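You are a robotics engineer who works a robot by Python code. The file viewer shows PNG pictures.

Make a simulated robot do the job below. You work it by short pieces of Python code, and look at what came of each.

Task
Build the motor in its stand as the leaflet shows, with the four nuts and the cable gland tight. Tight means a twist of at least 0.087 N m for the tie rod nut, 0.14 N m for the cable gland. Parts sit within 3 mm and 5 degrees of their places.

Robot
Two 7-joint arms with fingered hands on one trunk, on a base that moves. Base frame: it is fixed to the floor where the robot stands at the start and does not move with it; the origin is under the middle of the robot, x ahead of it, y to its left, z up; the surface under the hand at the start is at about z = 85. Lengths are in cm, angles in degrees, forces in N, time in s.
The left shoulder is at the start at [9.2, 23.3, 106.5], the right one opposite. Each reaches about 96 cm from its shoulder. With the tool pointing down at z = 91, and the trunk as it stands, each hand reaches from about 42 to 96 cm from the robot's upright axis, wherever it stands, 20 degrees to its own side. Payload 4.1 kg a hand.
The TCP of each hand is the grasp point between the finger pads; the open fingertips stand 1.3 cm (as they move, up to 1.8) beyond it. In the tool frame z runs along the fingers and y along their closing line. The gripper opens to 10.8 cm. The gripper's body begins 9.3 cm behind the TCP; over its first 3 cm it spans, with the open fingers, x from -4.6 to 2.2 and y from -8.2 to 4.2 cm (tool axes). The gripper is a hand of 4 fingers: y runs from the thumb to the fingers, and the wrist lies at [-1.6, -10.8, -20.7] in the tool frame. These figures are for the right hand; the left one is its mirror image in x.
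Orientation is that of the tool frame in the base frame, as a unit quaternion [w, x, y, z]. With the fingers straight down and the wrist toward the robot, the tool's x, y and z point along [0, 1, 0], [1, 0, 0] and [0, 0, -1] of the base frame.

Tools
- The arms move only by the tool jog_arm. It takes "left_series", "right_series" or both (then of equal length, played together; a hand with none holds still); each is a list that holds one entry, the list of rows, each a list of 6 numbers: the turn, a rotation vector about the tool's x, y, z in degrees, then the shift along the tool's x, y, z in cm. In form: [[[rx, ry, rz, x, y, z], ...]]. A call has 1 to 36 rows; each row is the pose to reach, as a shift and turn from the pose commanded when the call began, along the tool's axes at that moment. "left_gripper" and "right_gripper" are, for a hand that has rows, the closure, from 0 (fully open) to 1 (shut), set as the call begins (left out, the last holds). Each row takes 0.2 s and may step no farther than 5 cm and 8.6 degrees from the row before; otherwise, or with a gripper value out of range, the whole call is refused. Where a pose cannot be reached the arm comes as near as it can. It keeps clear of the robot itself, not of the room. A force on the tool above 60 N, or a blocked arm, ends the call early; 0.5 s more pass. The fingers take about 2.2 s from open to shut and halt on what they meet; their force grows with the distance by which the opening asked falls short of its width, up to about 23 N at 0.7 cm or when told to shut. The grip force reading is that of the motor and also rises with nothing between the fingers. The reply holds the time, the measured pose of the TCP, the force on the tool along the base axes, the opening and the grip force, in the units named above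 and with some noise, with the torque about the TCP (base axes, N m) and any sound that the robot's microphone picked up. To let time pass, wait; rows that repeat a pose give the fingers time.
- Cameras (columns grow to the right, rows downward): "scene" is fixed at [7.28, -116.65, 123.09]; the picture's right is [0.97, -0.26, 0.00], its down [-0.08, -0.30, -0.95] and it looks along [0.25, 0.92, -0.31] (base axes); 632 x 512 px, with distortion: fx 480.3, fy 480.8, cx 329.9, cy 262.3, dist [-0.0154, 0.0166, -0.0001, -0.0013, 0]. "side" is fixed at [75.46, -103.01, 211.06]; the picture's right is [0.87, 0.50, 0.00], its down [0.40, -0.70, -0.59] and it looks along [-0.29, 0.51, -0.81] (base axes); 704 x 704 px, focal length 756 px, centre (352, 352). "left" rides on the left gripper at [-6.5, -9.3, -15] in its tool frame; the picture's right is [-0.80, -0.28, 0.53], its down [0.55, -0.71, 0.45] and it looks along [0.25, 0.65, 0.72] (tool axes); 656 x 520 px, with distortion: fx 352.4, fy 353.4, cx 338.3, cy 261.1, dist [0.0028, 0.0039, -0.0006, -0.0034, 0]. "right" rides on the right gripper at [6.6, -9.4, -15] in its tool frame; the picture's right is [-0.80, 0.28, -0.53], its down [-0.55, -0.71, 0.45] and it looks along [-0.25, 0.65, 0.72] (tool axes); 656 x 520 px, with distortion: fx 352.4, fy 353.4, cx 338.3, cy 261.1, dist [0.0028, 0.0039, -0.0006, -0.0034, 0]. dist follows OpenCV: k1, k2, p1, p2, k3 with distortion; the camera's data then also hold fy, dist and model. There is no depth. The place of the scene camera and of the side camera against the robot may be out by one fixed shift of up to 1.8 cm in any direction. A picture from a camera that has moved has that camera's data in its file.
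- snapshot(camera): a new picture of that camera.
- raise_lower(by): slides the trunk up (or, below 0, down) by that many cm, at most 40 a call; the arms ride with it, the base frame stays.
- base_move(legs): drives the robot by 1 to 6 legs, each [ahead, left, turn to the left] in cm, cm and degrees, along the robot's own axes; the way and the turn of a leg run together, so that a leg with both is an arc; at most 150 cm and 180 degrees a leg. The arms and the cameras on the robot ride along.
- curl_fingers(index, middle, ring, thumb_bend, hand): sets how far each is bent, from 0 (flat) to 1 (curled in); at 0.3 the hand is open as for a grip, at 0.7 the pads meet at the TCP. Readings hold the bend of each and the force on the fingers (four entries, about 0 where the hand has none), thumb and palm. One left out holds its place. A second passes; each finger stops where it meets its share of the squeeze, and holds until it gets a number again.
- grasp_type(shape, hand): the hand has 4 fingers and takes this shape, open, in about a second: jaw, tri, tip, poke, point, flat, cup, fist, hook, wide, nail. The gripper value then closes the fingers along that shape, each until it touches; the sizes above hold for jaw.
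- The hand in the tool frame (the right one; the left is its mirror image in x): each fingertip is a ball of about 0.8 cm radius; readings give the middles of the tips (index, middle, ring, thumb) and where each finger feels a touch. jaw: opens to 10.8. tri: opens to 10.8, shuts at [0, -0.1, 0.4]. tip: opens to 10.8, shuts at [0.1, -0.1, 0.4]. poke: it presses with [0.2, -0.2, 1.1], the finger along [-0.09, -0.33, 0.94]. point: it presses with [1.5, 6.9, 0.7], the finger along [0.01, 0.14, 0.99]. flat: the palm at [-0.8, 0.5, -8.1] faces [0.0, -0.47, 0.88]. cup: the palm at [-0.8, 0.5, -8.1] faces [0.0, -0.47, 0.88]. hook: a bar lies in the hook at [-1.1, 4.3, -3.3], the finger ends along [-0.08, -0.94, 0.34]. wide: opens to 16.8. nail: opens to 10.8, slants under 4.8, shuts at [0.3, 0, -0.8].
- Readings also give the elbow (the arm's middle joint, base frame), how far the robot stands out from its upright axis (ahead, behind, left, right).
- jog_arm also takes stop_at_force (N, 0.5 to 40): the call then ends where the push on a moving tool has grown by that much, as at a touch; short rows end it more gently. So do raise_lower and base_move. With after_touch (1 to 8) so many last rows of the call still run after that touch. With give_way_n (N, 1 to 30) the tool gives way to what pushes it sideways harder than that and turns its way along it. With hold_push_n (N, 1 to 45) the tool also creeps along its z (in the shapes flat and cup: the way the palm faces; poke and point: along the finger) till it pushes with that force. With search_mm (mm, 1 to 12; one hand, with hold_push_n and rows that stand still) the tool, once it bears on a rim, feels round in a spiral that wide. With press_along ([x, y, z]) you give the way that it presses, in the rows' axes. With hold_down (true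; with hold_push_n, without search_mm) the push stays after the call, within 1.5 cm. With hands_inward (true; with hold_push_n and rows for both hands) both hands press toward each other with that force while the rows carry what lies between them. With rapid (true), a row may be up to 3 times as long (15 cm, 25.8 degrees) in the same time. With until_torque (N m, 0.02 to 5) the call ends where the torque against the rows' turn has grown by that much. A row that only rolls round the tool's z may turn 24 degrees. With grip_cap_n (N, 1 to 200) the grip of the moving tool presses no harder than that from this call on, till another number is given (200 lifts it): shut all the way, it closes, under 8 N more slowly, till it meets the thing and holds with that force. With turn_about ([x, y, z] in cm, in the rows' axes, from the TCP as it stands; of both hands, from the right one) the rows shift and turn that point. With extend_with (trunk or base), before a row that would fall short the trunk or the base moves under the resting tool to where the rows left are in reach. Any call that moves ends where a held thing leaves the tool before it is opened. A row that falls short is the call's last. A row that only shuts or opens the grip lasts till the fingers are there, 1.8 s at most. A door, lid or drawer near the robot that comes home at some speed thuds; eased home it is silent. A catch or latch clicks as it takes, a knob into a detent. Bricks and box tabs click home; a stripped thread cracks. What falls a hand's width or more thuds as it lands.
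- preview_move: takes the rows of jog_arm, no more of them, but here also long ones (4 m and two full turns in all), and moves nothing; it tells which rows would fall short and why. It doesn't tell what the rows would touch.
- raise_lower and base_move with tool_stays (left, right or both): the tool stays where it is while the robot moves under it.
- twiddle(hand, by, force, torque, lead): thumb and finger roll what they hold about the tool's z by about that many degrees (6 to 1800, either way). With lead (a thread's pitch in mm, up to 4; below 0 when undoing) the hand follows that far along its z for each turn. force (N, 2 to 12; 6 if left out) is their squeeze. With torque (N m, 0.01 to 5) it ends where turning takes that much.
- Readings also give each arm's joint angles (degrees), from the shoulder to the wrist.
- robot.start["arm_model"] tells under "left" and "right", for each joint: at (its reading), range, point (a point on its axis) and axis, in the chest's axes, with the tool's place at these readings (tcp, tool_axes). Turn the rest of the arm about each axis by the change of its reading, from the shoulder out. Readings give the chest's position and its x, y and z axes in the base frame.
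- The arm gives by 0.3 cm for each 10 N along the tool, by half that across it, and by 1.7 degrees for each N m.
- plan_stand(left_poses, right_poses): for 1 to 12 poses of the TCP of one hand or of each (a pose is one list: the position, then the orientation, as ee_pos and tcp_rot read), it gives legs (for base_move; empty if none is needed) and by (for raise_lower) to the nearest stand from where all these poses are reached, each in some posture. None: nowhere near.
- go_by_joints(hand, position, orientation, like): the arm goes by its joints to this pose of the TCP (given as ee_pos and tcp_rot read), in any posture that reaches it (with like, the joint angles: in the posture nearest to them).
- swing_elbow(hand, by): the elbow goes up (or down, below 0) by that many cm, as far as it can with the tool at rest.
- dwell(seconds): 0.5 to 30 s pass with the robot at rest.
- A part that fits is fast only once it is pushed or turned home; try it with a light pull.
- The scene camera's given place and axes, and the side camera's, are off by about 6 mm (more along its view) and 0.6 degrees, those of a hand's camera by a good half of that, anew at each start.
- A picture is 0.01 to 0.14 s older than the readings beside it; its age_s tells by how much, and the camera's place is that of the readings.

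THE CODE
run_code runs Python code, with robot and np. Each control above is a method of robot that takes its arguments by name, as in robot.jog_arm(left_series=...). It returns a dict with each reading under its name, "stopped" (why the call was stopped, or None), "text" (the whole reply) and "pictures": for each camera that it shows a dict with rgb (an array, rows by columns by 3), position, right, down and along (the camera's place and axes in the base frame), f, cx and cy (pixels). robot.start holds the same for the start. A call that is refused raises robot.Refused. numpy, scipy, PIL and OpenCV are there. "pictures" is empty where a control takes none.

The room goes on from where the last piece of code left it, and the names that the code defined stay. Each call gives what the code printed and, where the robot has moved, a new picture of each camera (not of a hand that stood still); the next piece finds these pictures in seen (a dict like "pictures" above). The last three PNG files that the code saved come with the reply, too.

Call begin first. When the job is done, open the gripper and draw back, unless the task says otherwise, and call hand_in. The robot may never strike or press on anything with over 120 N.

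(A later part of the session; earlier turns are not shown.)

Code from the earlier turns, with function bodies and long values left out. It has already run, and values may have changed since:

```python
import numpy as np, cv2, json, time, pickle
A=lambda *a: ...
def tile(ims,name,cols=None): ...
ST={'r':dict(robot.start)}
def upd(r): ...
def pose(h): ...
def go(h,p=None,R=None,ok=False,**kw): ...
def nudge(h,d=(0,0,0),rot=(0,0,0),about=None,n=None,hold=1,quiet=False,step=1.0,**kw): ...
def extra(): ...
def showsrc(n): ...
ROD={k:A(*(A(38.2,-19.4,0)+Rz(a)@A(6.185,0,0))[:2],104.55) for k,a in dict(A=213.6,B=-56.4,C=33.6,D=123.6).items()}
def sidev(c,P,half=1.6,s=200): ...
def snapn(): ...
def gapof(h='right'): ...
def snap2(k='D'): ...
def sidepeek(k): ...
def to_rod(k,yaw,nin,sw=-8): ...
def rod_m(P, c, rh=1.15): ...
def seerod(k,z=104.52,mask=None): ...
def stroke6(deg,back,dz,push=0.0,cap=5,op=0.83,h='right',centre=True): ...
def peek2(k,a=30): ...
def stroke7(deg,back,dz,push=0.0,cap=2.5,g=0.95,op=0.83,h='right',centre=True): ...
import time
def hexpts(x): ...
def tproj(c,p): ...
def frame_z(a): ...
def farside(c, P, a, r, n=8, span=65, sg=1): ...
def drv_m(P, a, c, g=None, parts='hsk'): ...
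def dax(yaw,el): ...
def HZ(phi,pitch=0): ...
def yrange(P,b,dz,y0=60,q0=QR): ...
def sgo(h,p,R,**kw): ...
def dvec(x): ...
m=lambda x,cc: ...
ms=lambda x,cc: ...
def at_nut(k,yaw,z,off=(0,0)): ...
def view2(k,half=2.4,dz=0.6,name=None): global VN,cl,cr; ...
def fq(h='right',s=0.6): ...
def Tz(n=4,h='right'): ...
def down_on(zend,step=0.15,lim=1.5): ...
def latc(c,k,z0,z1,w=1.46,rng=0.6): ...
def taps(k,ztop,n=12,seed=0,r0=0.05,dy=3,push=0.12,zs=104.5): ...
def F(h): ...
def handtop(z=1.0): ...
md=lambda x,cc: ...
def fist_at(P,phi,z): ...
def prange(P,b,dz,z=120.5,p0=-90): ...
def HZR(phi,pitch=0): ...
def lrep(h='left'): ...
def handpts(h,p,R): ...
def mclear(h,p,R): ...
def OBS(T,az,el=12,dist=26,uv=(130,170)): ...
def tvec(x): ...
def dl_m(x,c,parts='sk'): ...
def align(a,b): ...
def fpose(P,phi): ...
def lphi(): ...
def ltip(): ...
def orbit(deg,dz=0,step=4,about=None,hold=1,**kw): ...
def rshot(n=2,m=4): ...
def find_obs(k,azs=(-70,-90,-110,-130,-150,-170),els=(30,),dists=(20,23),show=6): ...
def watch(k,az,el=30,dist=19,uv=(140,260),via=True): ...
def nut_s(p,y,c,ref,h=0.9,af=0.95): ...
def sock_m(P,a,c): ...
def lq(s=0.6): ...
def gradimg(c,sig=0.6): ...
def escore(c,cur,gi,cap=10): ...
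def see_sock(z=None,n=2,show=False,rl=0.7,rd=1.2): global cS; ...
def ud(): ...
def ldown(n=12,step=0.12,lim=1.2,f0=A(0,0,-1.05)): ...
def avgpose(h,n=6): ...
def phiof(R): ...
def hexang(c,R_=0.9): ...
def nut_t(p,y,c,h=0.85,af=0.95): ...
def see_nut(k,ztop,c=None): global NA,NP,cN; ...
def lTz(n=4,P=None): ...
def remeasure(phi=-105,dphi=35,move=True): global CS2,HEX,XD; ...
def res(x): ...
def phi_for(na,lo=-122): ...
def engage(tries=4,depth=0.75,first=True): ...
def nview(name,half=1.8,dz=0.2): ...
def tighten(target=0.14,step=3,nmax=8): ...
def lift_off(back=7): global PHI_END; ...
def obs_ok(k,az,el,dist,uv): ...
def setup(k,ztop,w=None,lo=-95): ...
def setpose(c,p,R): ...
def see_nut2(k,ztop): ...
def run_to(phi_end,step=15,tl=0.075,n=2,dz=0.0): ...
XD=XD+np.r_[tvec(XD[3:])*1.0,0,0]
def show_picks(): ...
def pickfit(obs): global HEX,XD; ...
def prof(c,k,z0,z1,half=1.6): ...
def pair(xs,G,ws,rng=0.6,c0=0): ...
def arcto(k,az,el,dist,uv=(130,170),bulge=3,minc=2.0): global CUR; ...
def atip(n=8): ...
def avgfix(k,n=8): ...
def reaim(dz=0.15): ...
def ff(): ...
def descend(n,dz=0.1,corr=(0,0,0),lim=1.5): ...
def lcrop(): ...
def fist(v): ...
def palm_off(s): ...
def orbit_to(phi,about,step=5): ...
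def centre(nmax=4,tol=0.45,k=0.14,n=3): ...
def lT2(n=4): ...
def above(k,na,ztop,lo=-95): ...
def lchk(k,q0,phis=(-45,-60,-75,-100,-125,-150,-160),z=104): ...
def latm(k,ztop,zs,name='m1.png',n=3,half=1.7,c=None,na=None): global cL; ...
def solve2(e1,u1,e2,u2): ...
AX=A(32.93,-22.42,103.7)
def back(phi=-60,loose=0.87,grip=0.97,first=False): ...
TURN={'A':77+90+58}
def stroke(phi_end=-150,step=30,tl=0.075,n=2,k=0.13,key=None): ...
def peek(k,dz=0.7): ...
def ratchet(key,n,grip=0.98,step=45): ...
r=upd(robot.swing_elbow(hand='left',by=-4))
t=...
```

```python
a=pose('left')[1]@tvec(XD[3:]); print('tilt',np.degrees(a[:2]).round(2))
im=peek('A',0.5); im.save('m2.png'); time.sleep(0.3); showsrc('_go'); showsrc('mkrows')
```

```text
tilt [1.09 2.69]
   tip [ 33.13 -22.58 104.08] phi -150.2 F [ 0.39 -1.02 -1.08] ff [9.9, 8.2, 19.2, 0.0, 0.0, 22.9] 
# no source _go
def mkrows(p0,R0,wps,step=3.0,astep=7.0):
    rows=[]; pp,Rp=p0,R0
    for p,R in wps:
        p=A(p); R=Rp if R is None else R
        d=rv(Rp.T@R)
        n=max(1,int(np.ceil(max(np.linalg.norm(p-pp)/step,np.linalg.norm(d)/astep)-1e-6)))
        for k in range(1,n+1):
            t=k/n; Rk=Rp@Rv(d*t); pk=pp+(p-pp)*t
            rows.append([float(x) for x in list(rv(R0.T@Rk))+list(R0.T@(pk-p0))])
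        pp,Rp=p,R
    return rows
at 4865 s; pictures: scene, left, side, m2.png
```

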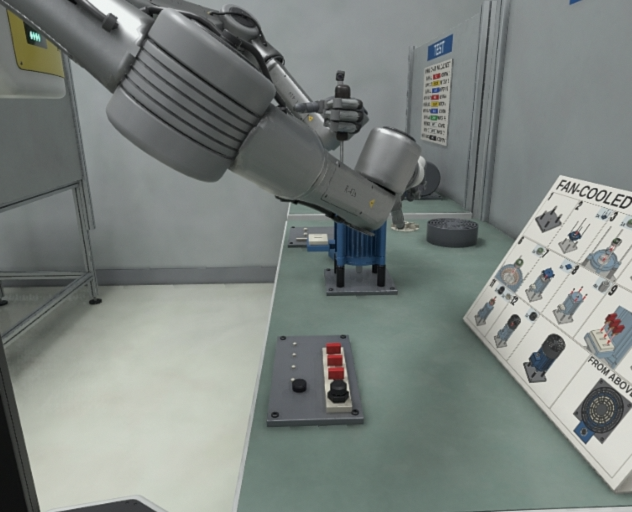

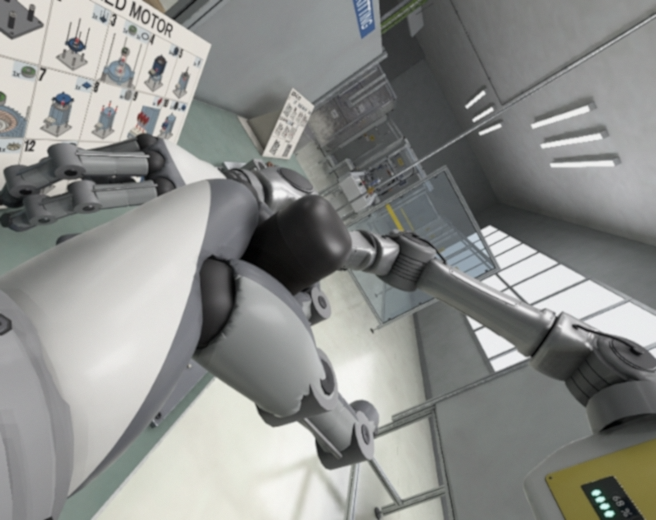

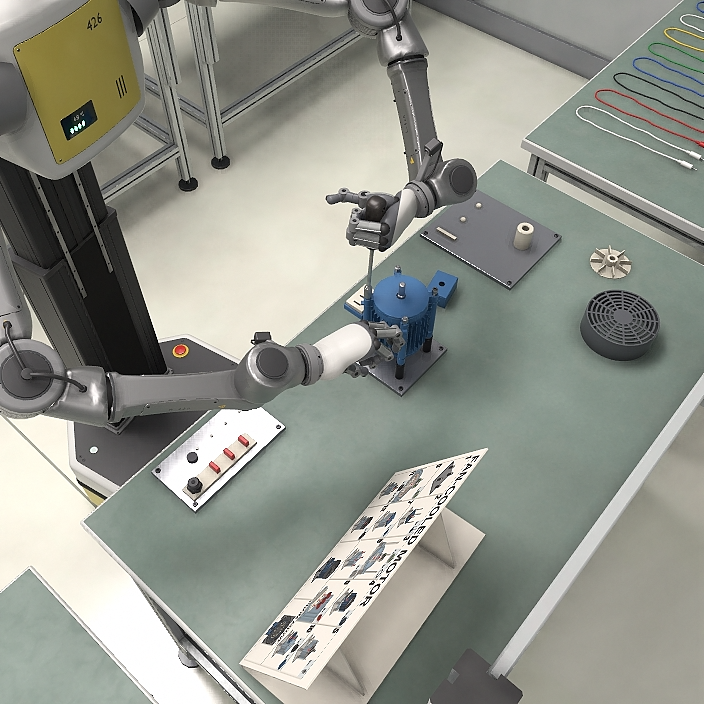

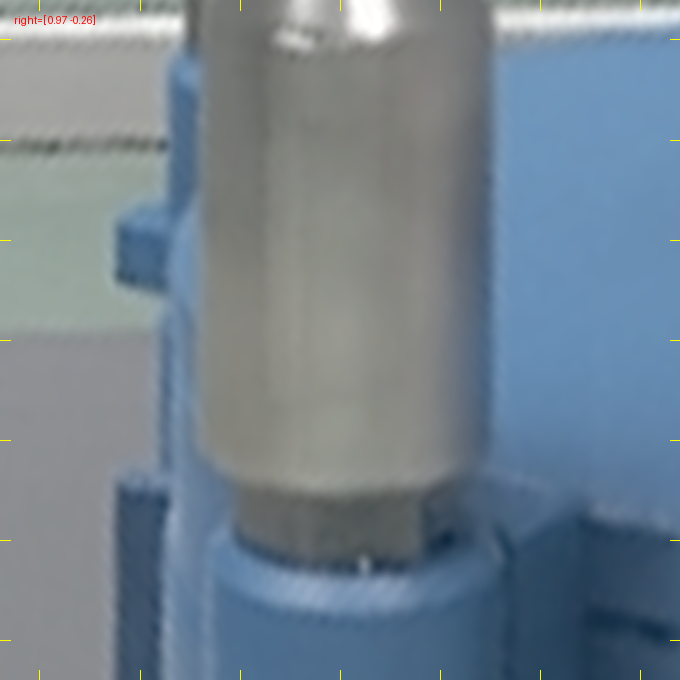

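```python
nudge('left',(0,0,-0.42),step=0.2,quiet=True); lq()
def ltilt(): return np.degrees((pose('left')[1]@tvec(XD[3:]))[:2]).round(1)
def back(phi=-60,loose=0.87,grip=0.98,first=False):
    if not first: fist(0.93); fist(loose)
    palm_off(0.3); orbit_to(phi,AX,step=6)
    for i in range(2):
        r=go('left',*fpose(AX,phi),step=0.3,astep=1.5,quiet=True,ok=True)
        if not r['stopped']: break
    for v in (0.94,grip): fist(v)
    f=lq(0.5); print('   tilt',ltilt()); return f
AX=A(32.93,-22.40,103.7)
t=ratchet('A',4,step=30)
```

```text
tip [ 33.11 -22.71 103.73] phi -150.2 F [ 0.35 -1.54  0.1 ] ff [9.9, 8.1, 19.3, 0.0, 0.0, 23.0] 
   tip [ 32.82 -22.43 103.59] phi -59.9 F [-0.16  0.17  0.03] ff [6.2, 5.7, 8.9, 0.0, 0.0, 16.6] 
   tilt [-0.   0.1]
   phi -89.9 tip [ 32.76 -22.34 103.56] Tz 0.033 Txy [-0.13  0.04] F [1.2 0.6 0.3] ff [11.5, 10.1, 11.3, 0.1, 0.0, 24.9] 
   phi -119.7 tip [ 33.11 -22.34 103.56] Tz 0.186 Txy [0.1  0.16] F [ 1.6 -0.5  0.2] ff [10.9, 11.0, 8.8, 0.1, 0.0, 24.4] 
   phi -119.7 z 103.56  Tz 0.175 Txy [0.03 0.14] F [ 1.4 -0.3  0.1] ff [10.9, 10.9, 8.6, 0.1, 0.0, 24.4] 
   phi -119.8 z 103.57  Tz 0.136 Txy [0.07 0.03] F [ 0.4 -0.4  0.1] ff [10.4, 10.9, 8.7, 0.0, 0.0, 23.9] 
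0.13578300000000001 {'A': np.float64(1393.7080392528073)} [63.3, 55.9, -95.6, 102.0, 39.3, 34.1, 121.4] [-27.34, -30.47, 143.12]
at 4890 s; pictures: scene, left, side
```

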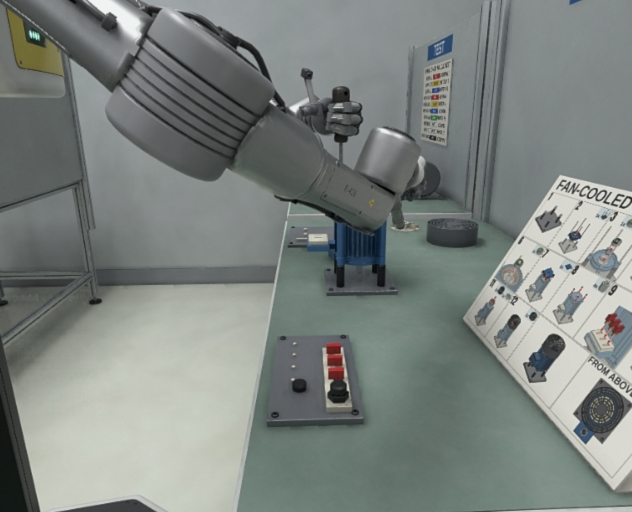

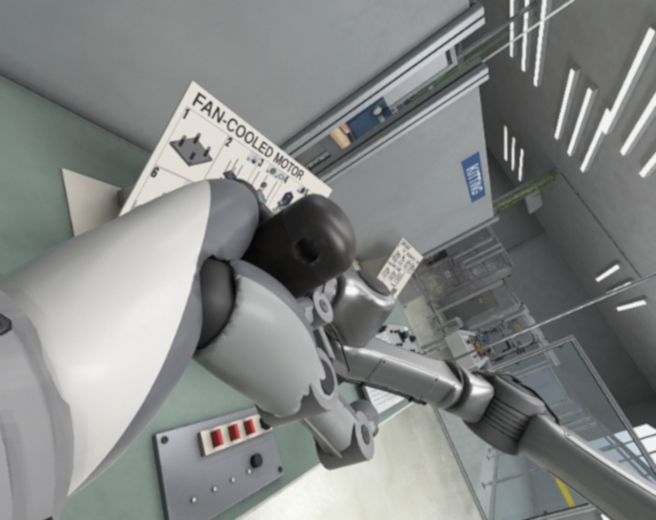

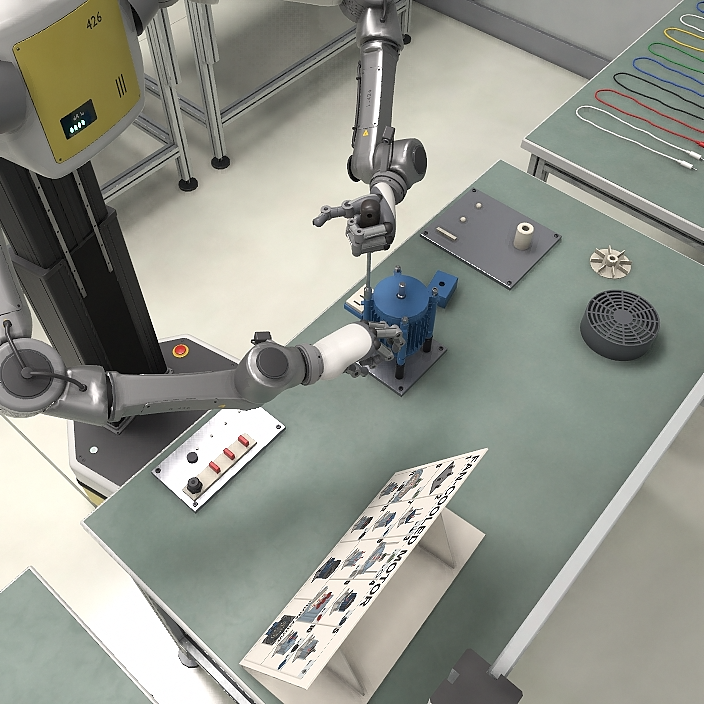

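```python
orbit(-6,step=2); lT2(3)
nudge('left',(0,0,0.45),n=3,quiet=True); centre(3); im1=sidev(rshot(3),ROD['A']+A(0,0,-0.2),1.7,200)
for i in range(5):
    orbit(3 if i<1 else 2,step=1.5); T,f=lT2(5)
    if T[2]>0.15: break
tile([im1,sidev(rshot(3),ROD['A']+A(0,0,-0.2),1.7,200)],'m2.png'); time.sleep(0.3)
```

```text
phi -114.0 tip [ 33.14 -22.46 103.54] Tz -0.007 Txy [-0.07 -0.01] F [0.4 0.1 0.1] ff [10.7, 8.0, 6.1, 0.0, 0.0, 20.2] 
   phi -114.1 z 104.01  Tz -0.007 Txy [ 0.03 -0.04] F [-0.  -0.3 -1.3] ff [9.3, 9.4, 7.3, 0.0, 0.0, 20.7] 
   phi -116.8 tip [ 33.13 -22.31 103.98] Tz -0.002 Txy [0.01 0.01] F [ 0.9 -0.  -1.3] ff [11.5, 10.0, 7.4, 0.0, 0.0, 23.9] 
   phi -118.6 tip [ 33.14 -22.33 104.08] Tz 0.086 Txy [0. 0.] F [ 1.1 -0.  -0.7] ff [11.7, 10.1, 7.5, 0.1, 0.1, 23.8] 
   phi -120.6 tip [ 33.02 -22.44 104.1 ] Tz 0.184 Txy [0.04 0.01] F [ 1.1 -0.1 -1.4] ff [11.6, 10.1, 7.1, 0.0, 0.1, 23.3]
at 4907 s; pictures: scene, left, side, m2.png
```

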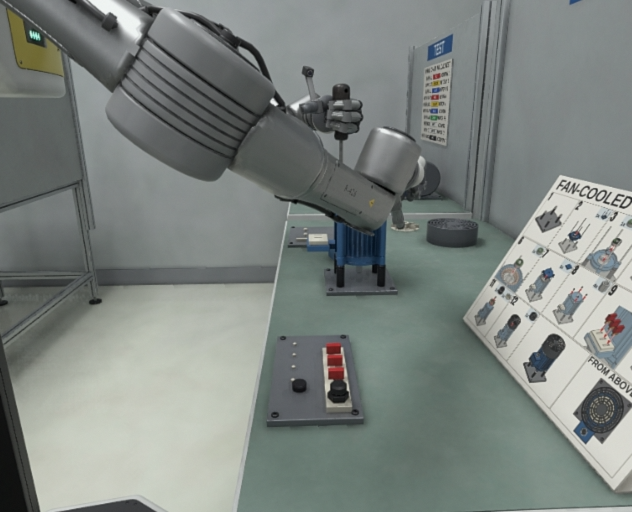

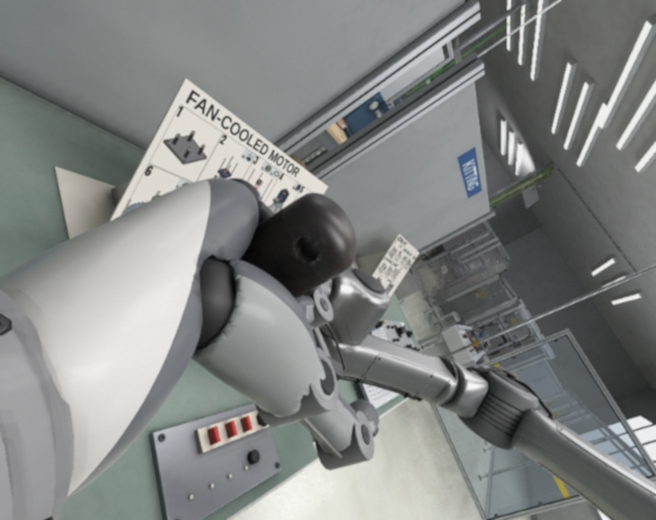

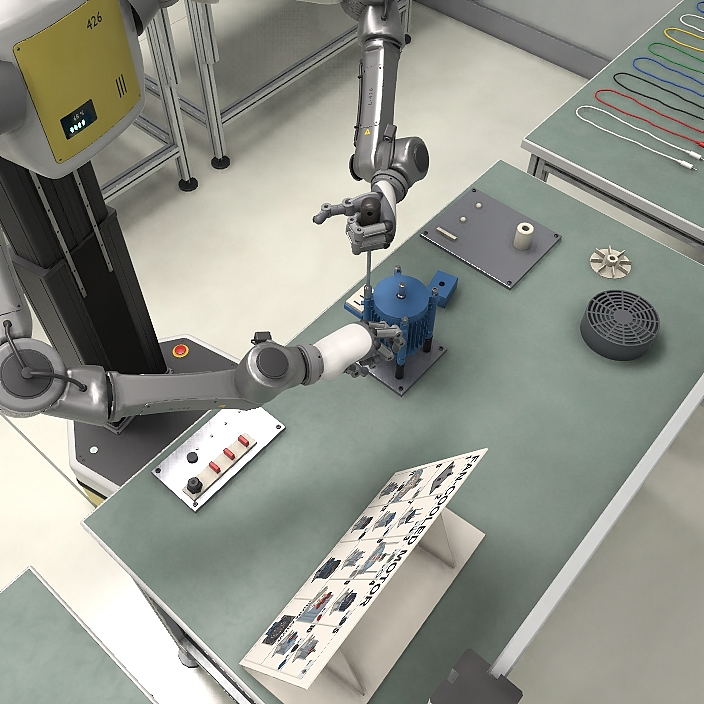

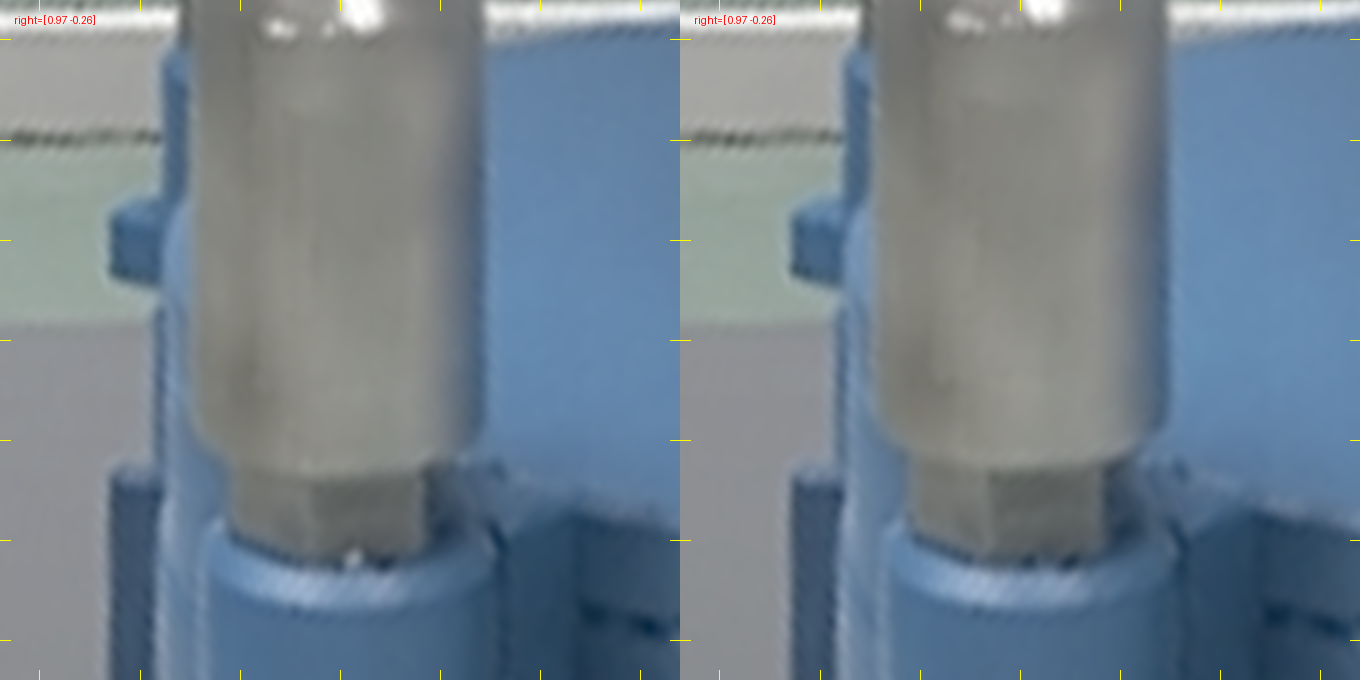

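```python
ok=lift_off(back=5); fist(1.0); nudge('left',(0,0,3),step=1,quiet=True); lq()
c=rshot(4); tile([sidev(c,ROD[k]+A(0,0,-0.5),1.3,200) for k in 'ADB'],'m2.png'); time.sleep(0.3)
```

```text
phi -116.0 z 104.02  Tz -0.002 Txy [0. 0.] F [ 0.7  0.2 -1.1] ff [11.2, 9.8, 7.0, 0.0, 0.0, 23.1] 
   tip [ 33.35 -22.38 104.22] phi -116.0 F [-0.21 -0.6  -1.32] ff [10.7, 9.6, 9.7, 0.0, 0.0, 23.6] 
   tip [ 33.3  -22.57 104.6 ] phi -116.0 F [ 0.05 -0.43 -0.79] ff [10.8, 9.7, 9.4, 0.0, 0.1, 23.5] 
   tip [ 33.12 -22.36 105.05] phi -115.9 F [ 0.22 -0.31  0.67] ff [6.5, 0.8, 3.1, 0.0, 0.1, 8.8] 
   tip [ 33.22 -22.49 105.24] phi -116.1 F [ 0.53 -0.51 -0.32] ff [5.5, 0.0, 0.2, 0.1, 0.1, 6.4] 
   tip [ 33.17 -22.4  109.21] phi -116.0 F [ 0.32  0.02 -1.06] ff [10.3, 9.0, 8.8, 0.1, 0.1, 24.9]
at 4921 s; pictures: scene, left, side, m2.png
```

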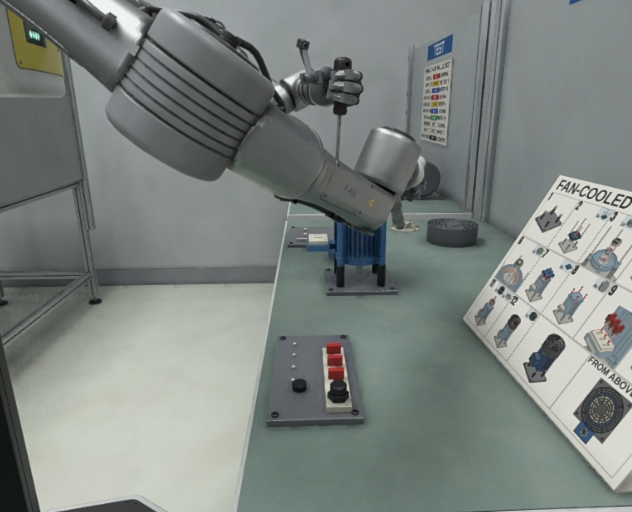

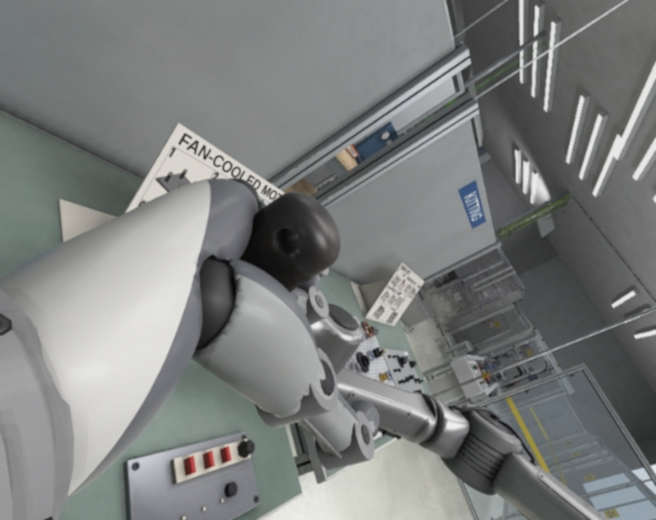

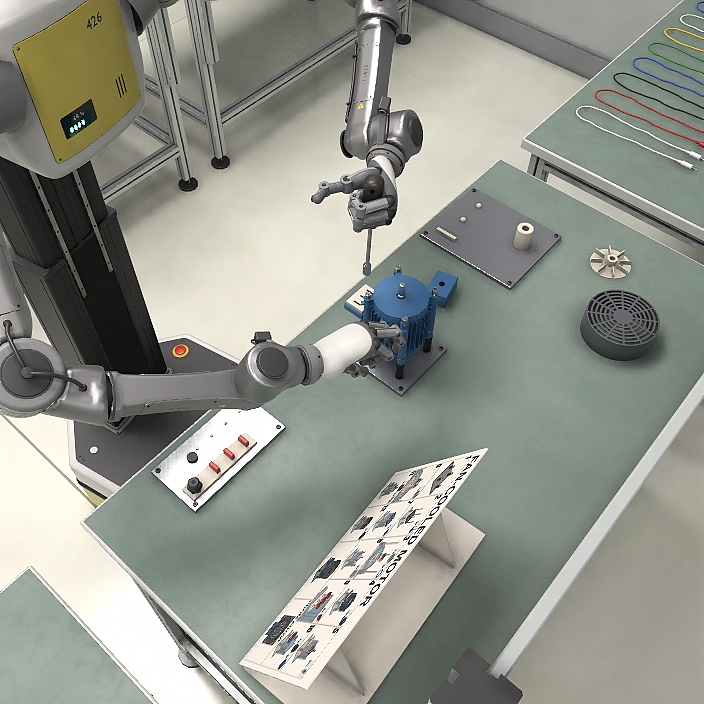

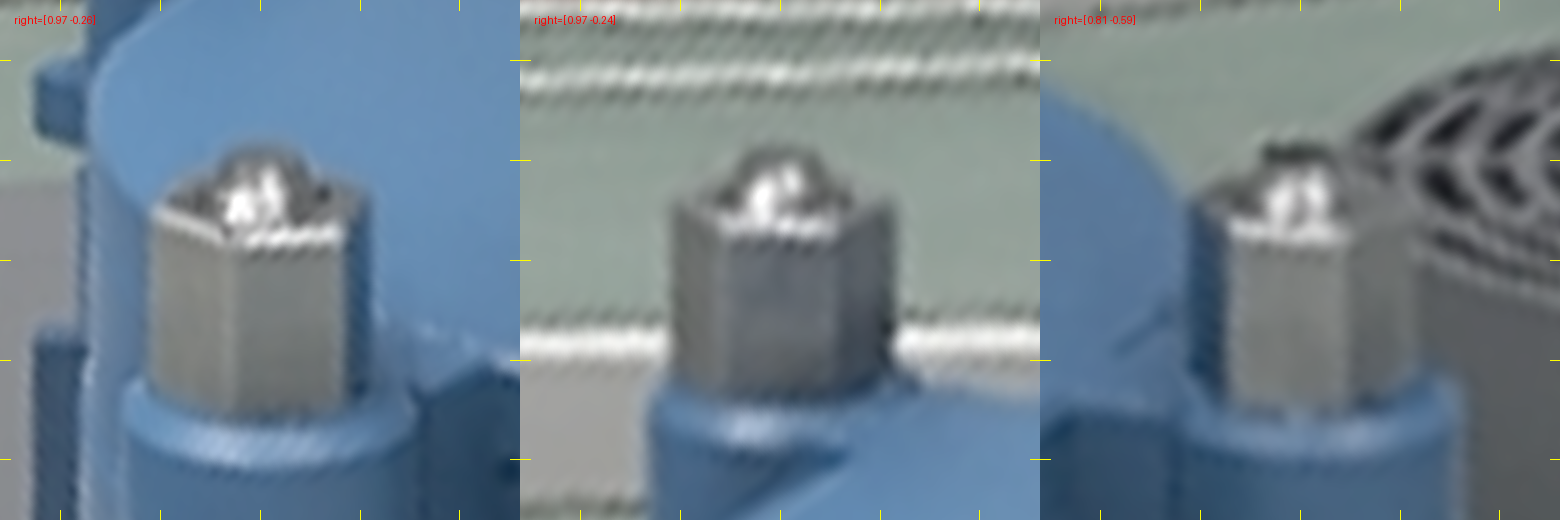

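```python
nudge('left',(0,0,8),step=2,quiet=True); nudge('right',(-4,-6,0),step=2,quiet=True); nudge('right',(0,0,11),step=2,quiet=True)
r=upd(robot.base_move(legs=[[8.5,7.5,0]])); print(r['robot x, y, heading'],r['chest position'],r['stopped'],extra(),ltip().round(1),pose('right')[0])
remeasure(); print(ST['r']['left_joint angles']); time.sleep(0.3)
```

```text
[-19.3, -23.15, -0.2] [-18.77, -23.06, 143.1] None  [ 41.7 -15.  117.3] [ 45.95 -33.04 115.66]
XD [18.48  1.22 -7.78 -2.85  2.12] [18.38  1.13 -7.81 -2.86  1.03] used 97/135 med 0.31px in 0.71 at fist [ 0.03  0.21 -7.48]
[(np.float64(18.2), array([ 0.01,  0.2 , 33.2 ,  0.57]), np.float64(0.64)), (np.float64(17.3), array([0.22, 0.11, 7.05, 0.58]), np.float64(0.61)), (np.float64(17.6), array([ 0.17, -0.02, 57.6 ,  0.59]), np.float64(0.61))]
HEX 17.7
[46.1, 39.3, -43.6, 127.6, 42.4, -30.1, 119.5]
at 4952 s; pictures: scene, right, left, side, m8.png
```

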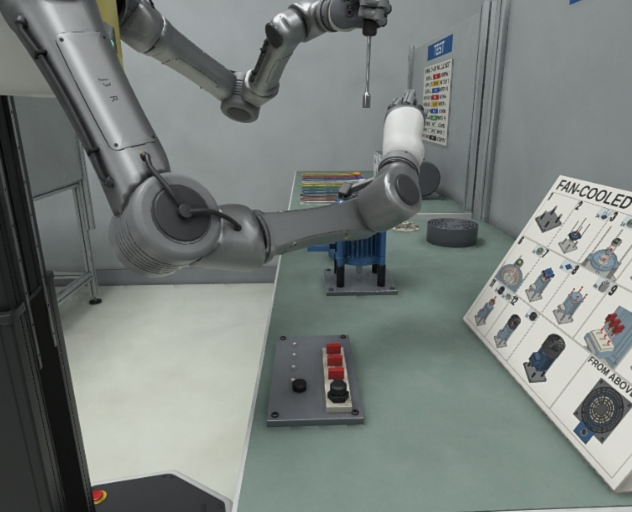

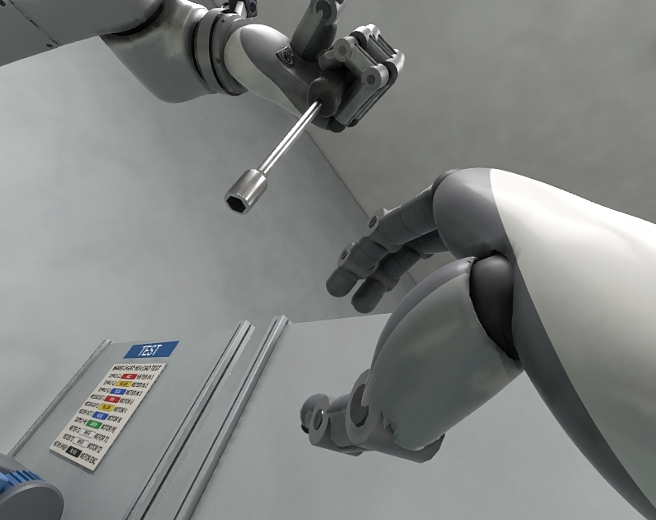

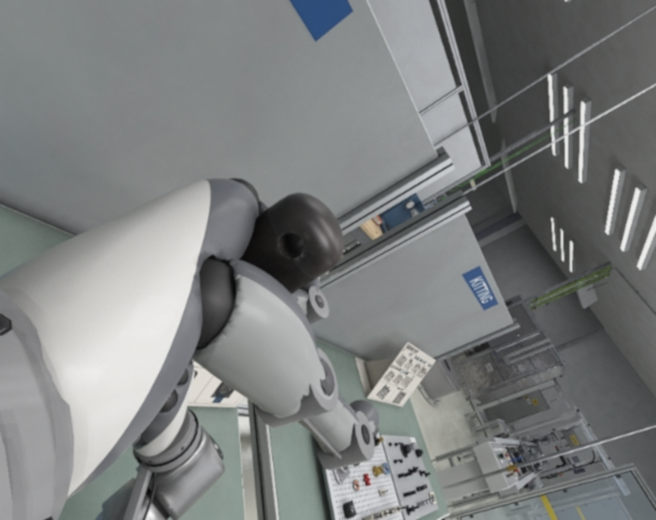

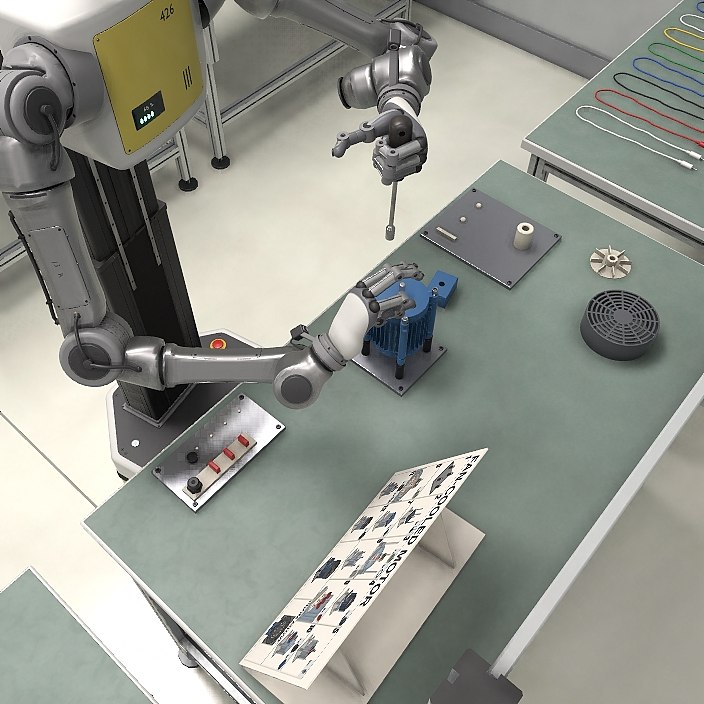

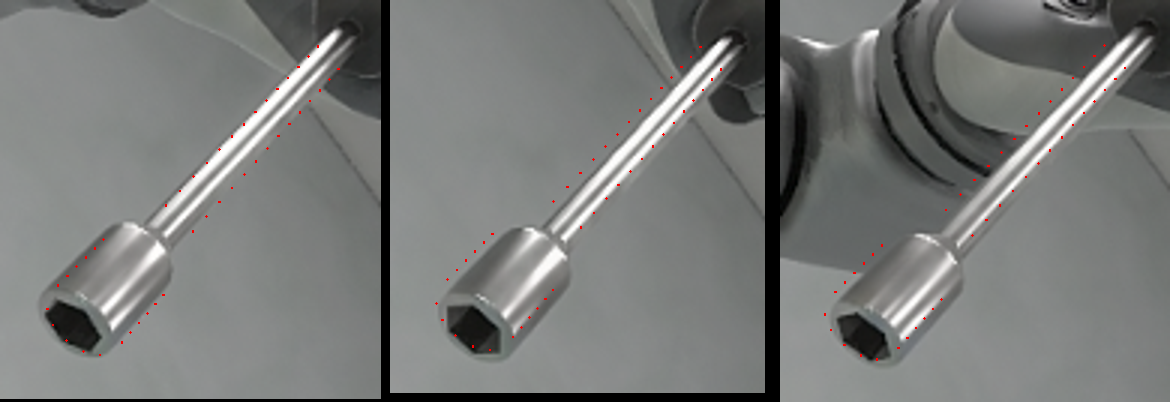

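```python
for w in [(-172,18,34,(130,170)),(-172,20,31,(130,170)),(-178,22,31,(130,170)),(-100,18,29,(130,170)),(-95,18,26,(130,170)),(-90,20,24,(130,170))]:
    obs_ok('C',*w)
lchk('C',ST['r']['left_joint angles'])
```

```text
C -172 18 34 (130, 170) [ 25.5 -29.9 108.1] (6.2, 105.3, 118.9) near axis 18.6 high 19.5 [-33. -20. -39. 119. -70. -36.  39.] 0 49.6
C -172 20 31 (130, 170) [ 28.4 -29.4 107.6] (4.1, 104.9, 119.2) near axis 16.2 high 16.9 [-25. -20. -37. 117. -65. -43.  37.] 0 47.2
C -178 22 31 (130, 170) [ 27.1 -27.7 108. ] (4.2, 105.4, 120.4) near axis 16.2 high 16.7 [-24. -20. -42. 114. -74. -53.  47.] 0 49.4
C -100 18 29 (130, 170) [ 51.9 -32.6 106.5] (8.6, 103.7, 117.4) near axis 14.8 high 15.6 [ 46.  44. -68.  73. -14.  23.  73.] 0 15.0
C -95 18 26 (130, 170) [ 53.5 -28.9 105.6] (7.9, 102.8, 116.4) near axis 12.9 high 14.9 [ 50.  38. -71.  63. -14.  30.  72.] 0 12.4
C -90 20 24 (130, 170) [ 54.6 -26.1 105.2] (7.8, 102.5, 116.8) near axis 11.7 high 13.2 [ 55.  33. -75.  54. -14.  36.  73.] 0 11.2
   -45 [ 11.  -5. -25. 102. -42. -32. 131.] 0 marg 18
   -60 [ 15.  10. -32. 107. -21. -30. 128.] 0 marg 33
   -75 [ 20.  24. -38. 109.  -4. -21. 128.] 0 marg 35
   -100 [ 36.  45. -59. 105.  18.   5. 128.] 0 marg 39
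   -125 [ 59.  51. -87.  90.  20.  41. 138.] 0 marg 34
   -150 [  69.   42. -100.   69.   12.   75.  145.] 0 marg 27
   -160 [  71.   37. -104.   58.   10.   88.  146.] 0 marg 26
at 4952 s; pictures: none, as the robot has not moved
```

```python
nudge('right',(0,-6,0),step=2,quiet=True)
w=(-95,18,26,(130,170)); watch('C',*w); CUR=['C',*w]
im=see_nut2('C',104.72); tile([im,sidev(cN,ROD['C'],1.7,160)],'m2.png'); time.sleep(0.3)
```

```text
obs [ 53.5 -28.9 105.6] (7.9, 102.8, 116.4)
  q [49.6, 38.4, -70.5, 64.4, -14.8, 28.6, 72.0] {'rotor': 64.9, 'rods': 18.4, 'leaf': 12.9, 'lid': 43.4, 'bench': 21.0}
nut [ 43.46 -15.82 104.72] flats 58.0 score 0.56
at 4961 s; pictures: scene, right, side, m2.png
```

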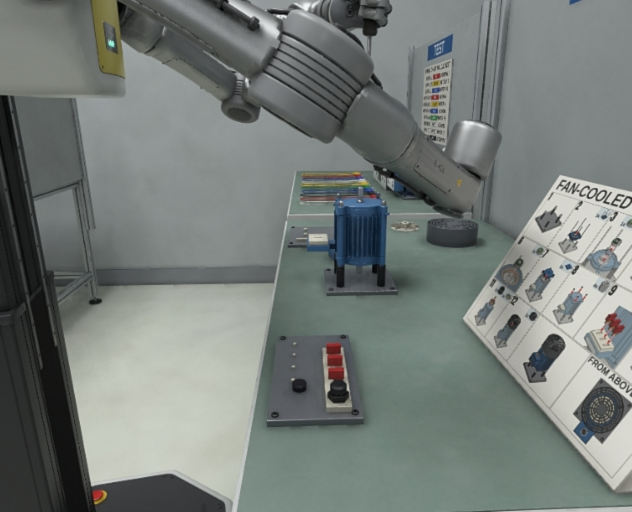

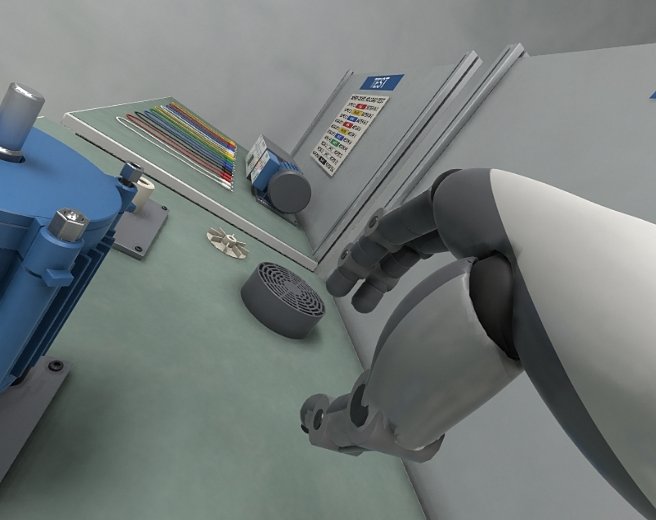

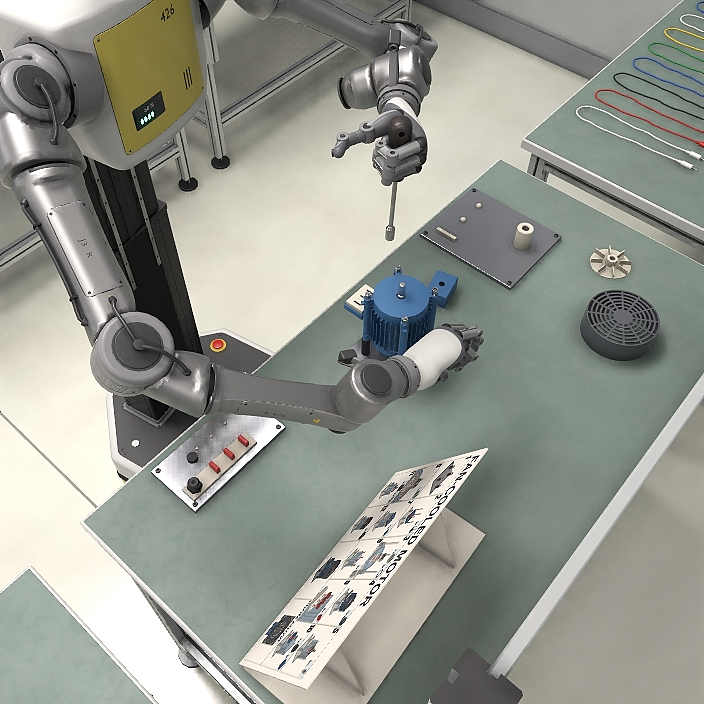

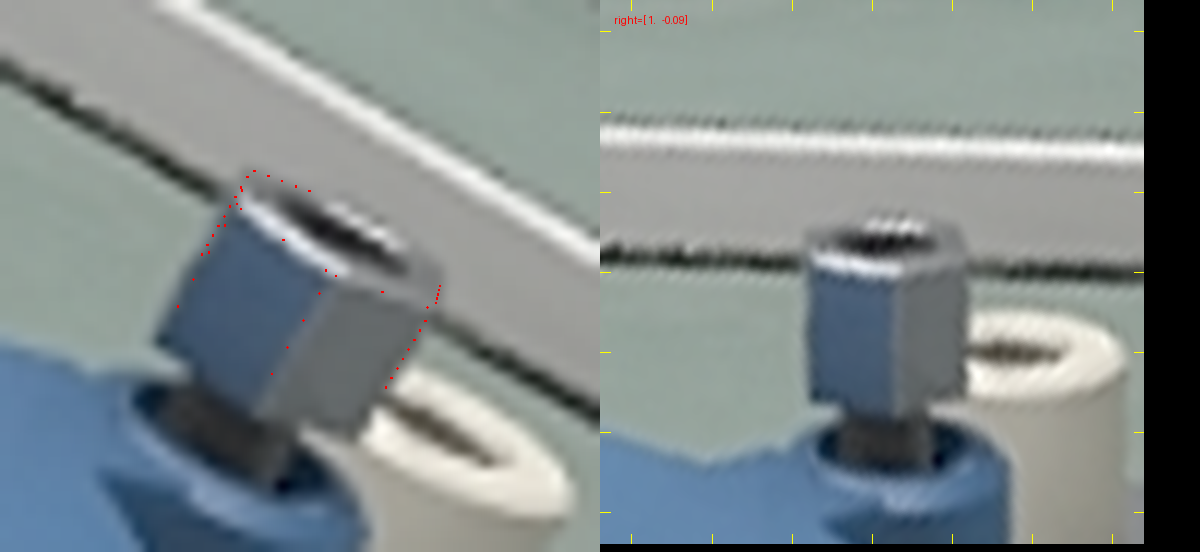

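```python
NA=59.5
e,u1,_=above('C',NA,104.72)
nudge('left',-e*u1+A(0,0,105.45-ltip()[2]),step=0.3,quiet=True,hold=2); reaim()
e1,u1,im1=latm('C',104.72,105.3,name=None)
arcto('C',-168,20,31); reaim()
e2,u2,im2=latm('C',104.72,105.3,name=None); tile([im1,im2],'m1.png'); time.sleep(0.3)
```

```text
phi -78.19996342485314
[20.5, 24.0, -35.2, 114.1, 10.3, -25.6, 114.6] [4.37, 13.95, 110.66] [10.8, 11.4, 14.1, 0.0, 0.1, 25.8]
  nut 0.070 (w 1.02/1.03)  sock -0.610 (w 1.44)  off -0.680 u [ 1.   -0.09] tip [ 43.36 -15.98 106.36] phi -78.2
  nut 0.065 (w 1.03/1.03)  sock -0.005 (w 1.51)  off -0.070 u [ 1.   -0.09] tip [ 44.21 -16.01 105.27] phi -78.2
  clear [7.6, 7.3, 6.6, 5.5, 4.2] driver [14.3, 16.0, 17.0, 17.1, 16.8]
  q [23.5, 28.7, -77.4, 123.0, -42.2, -97.3, 84.8] [4.17, -61.93, 111.54] 
  nut -0.380 (w 1.14/1.11)  sock -0.655 (w 1.45)  off -0.275 u [ 0.21 -0.98] tip [ 44.13 -16.04 105.27] phi -78.3
at 4979 s; pictures: scene, right, left, side, m1.png
```

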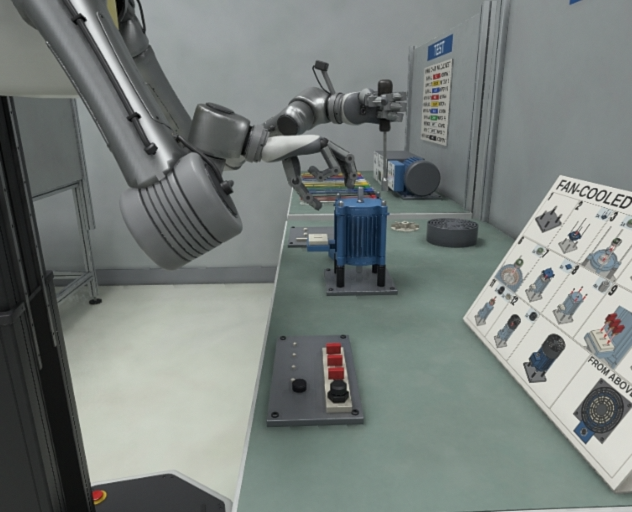

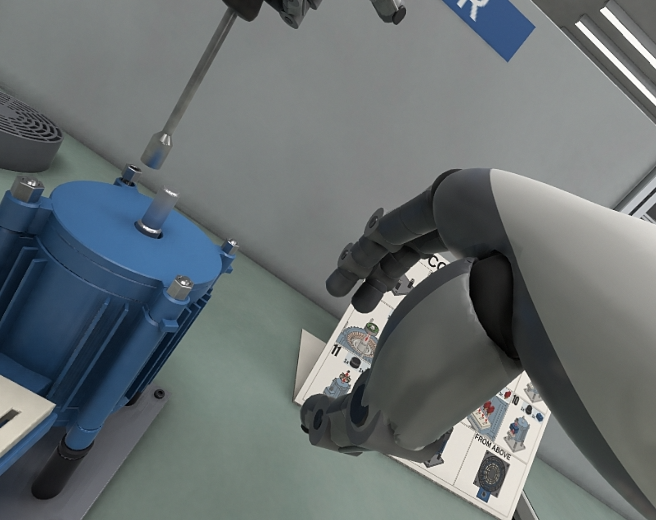

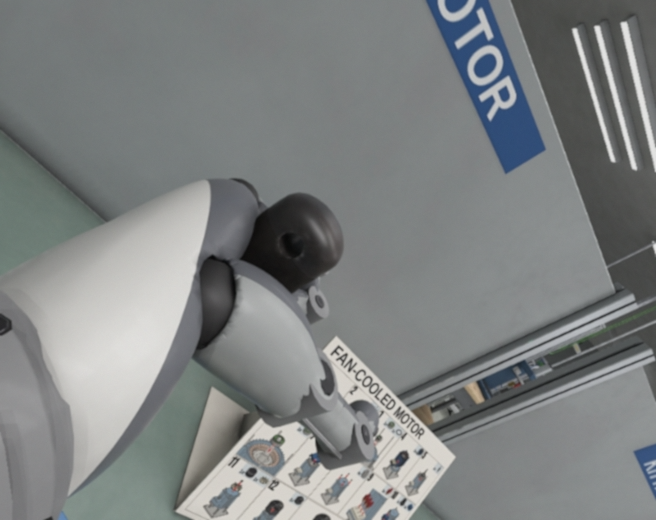

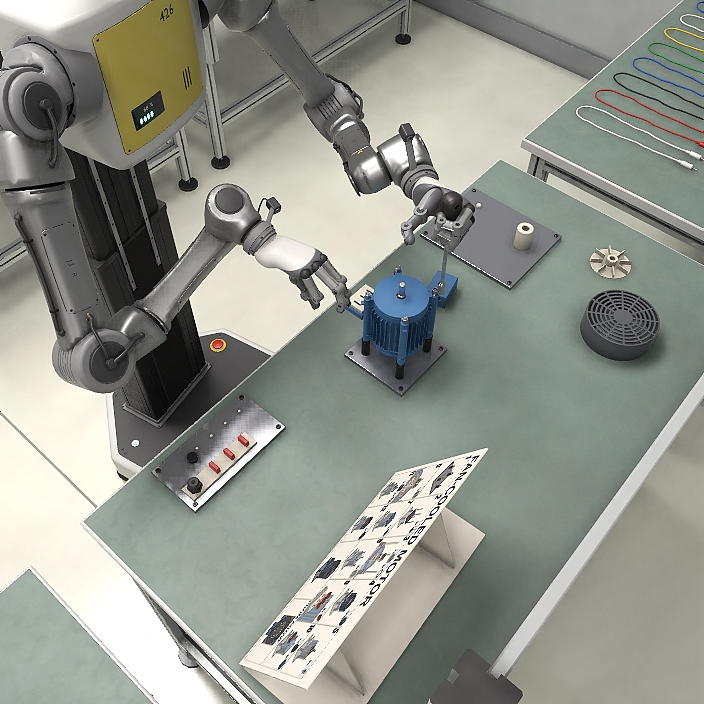

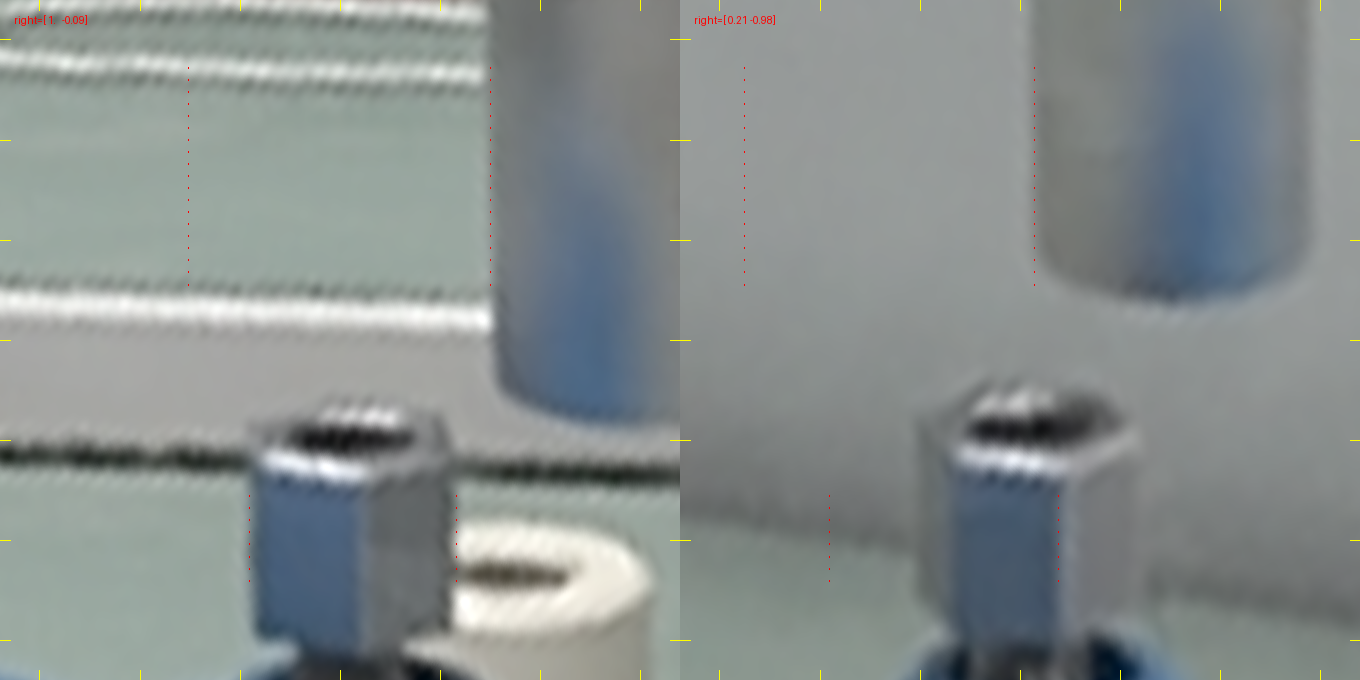

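```python
nudge('left',(0,0,0.2),n=1,quiet=True)
d=solve2(1.41,u1,0.75,u2); print(d); nudge('left',d,step=0.4,quiet=True,hold=2); reaim()
e2,u2,im2=latm('C',104.72,105.3,name='m1.png')
```

```text
[-1.37  0.47  0.  ]
  nut -0.375 (w 1.14/1.11)  sock 0.105 (w 1.45)  off 0.480 u [ 0.21 -0.98] tip [ 42.81 -15.52 105.48] phi -78.3
at 4982 s; pictures: scene, left, side, m1.png
```

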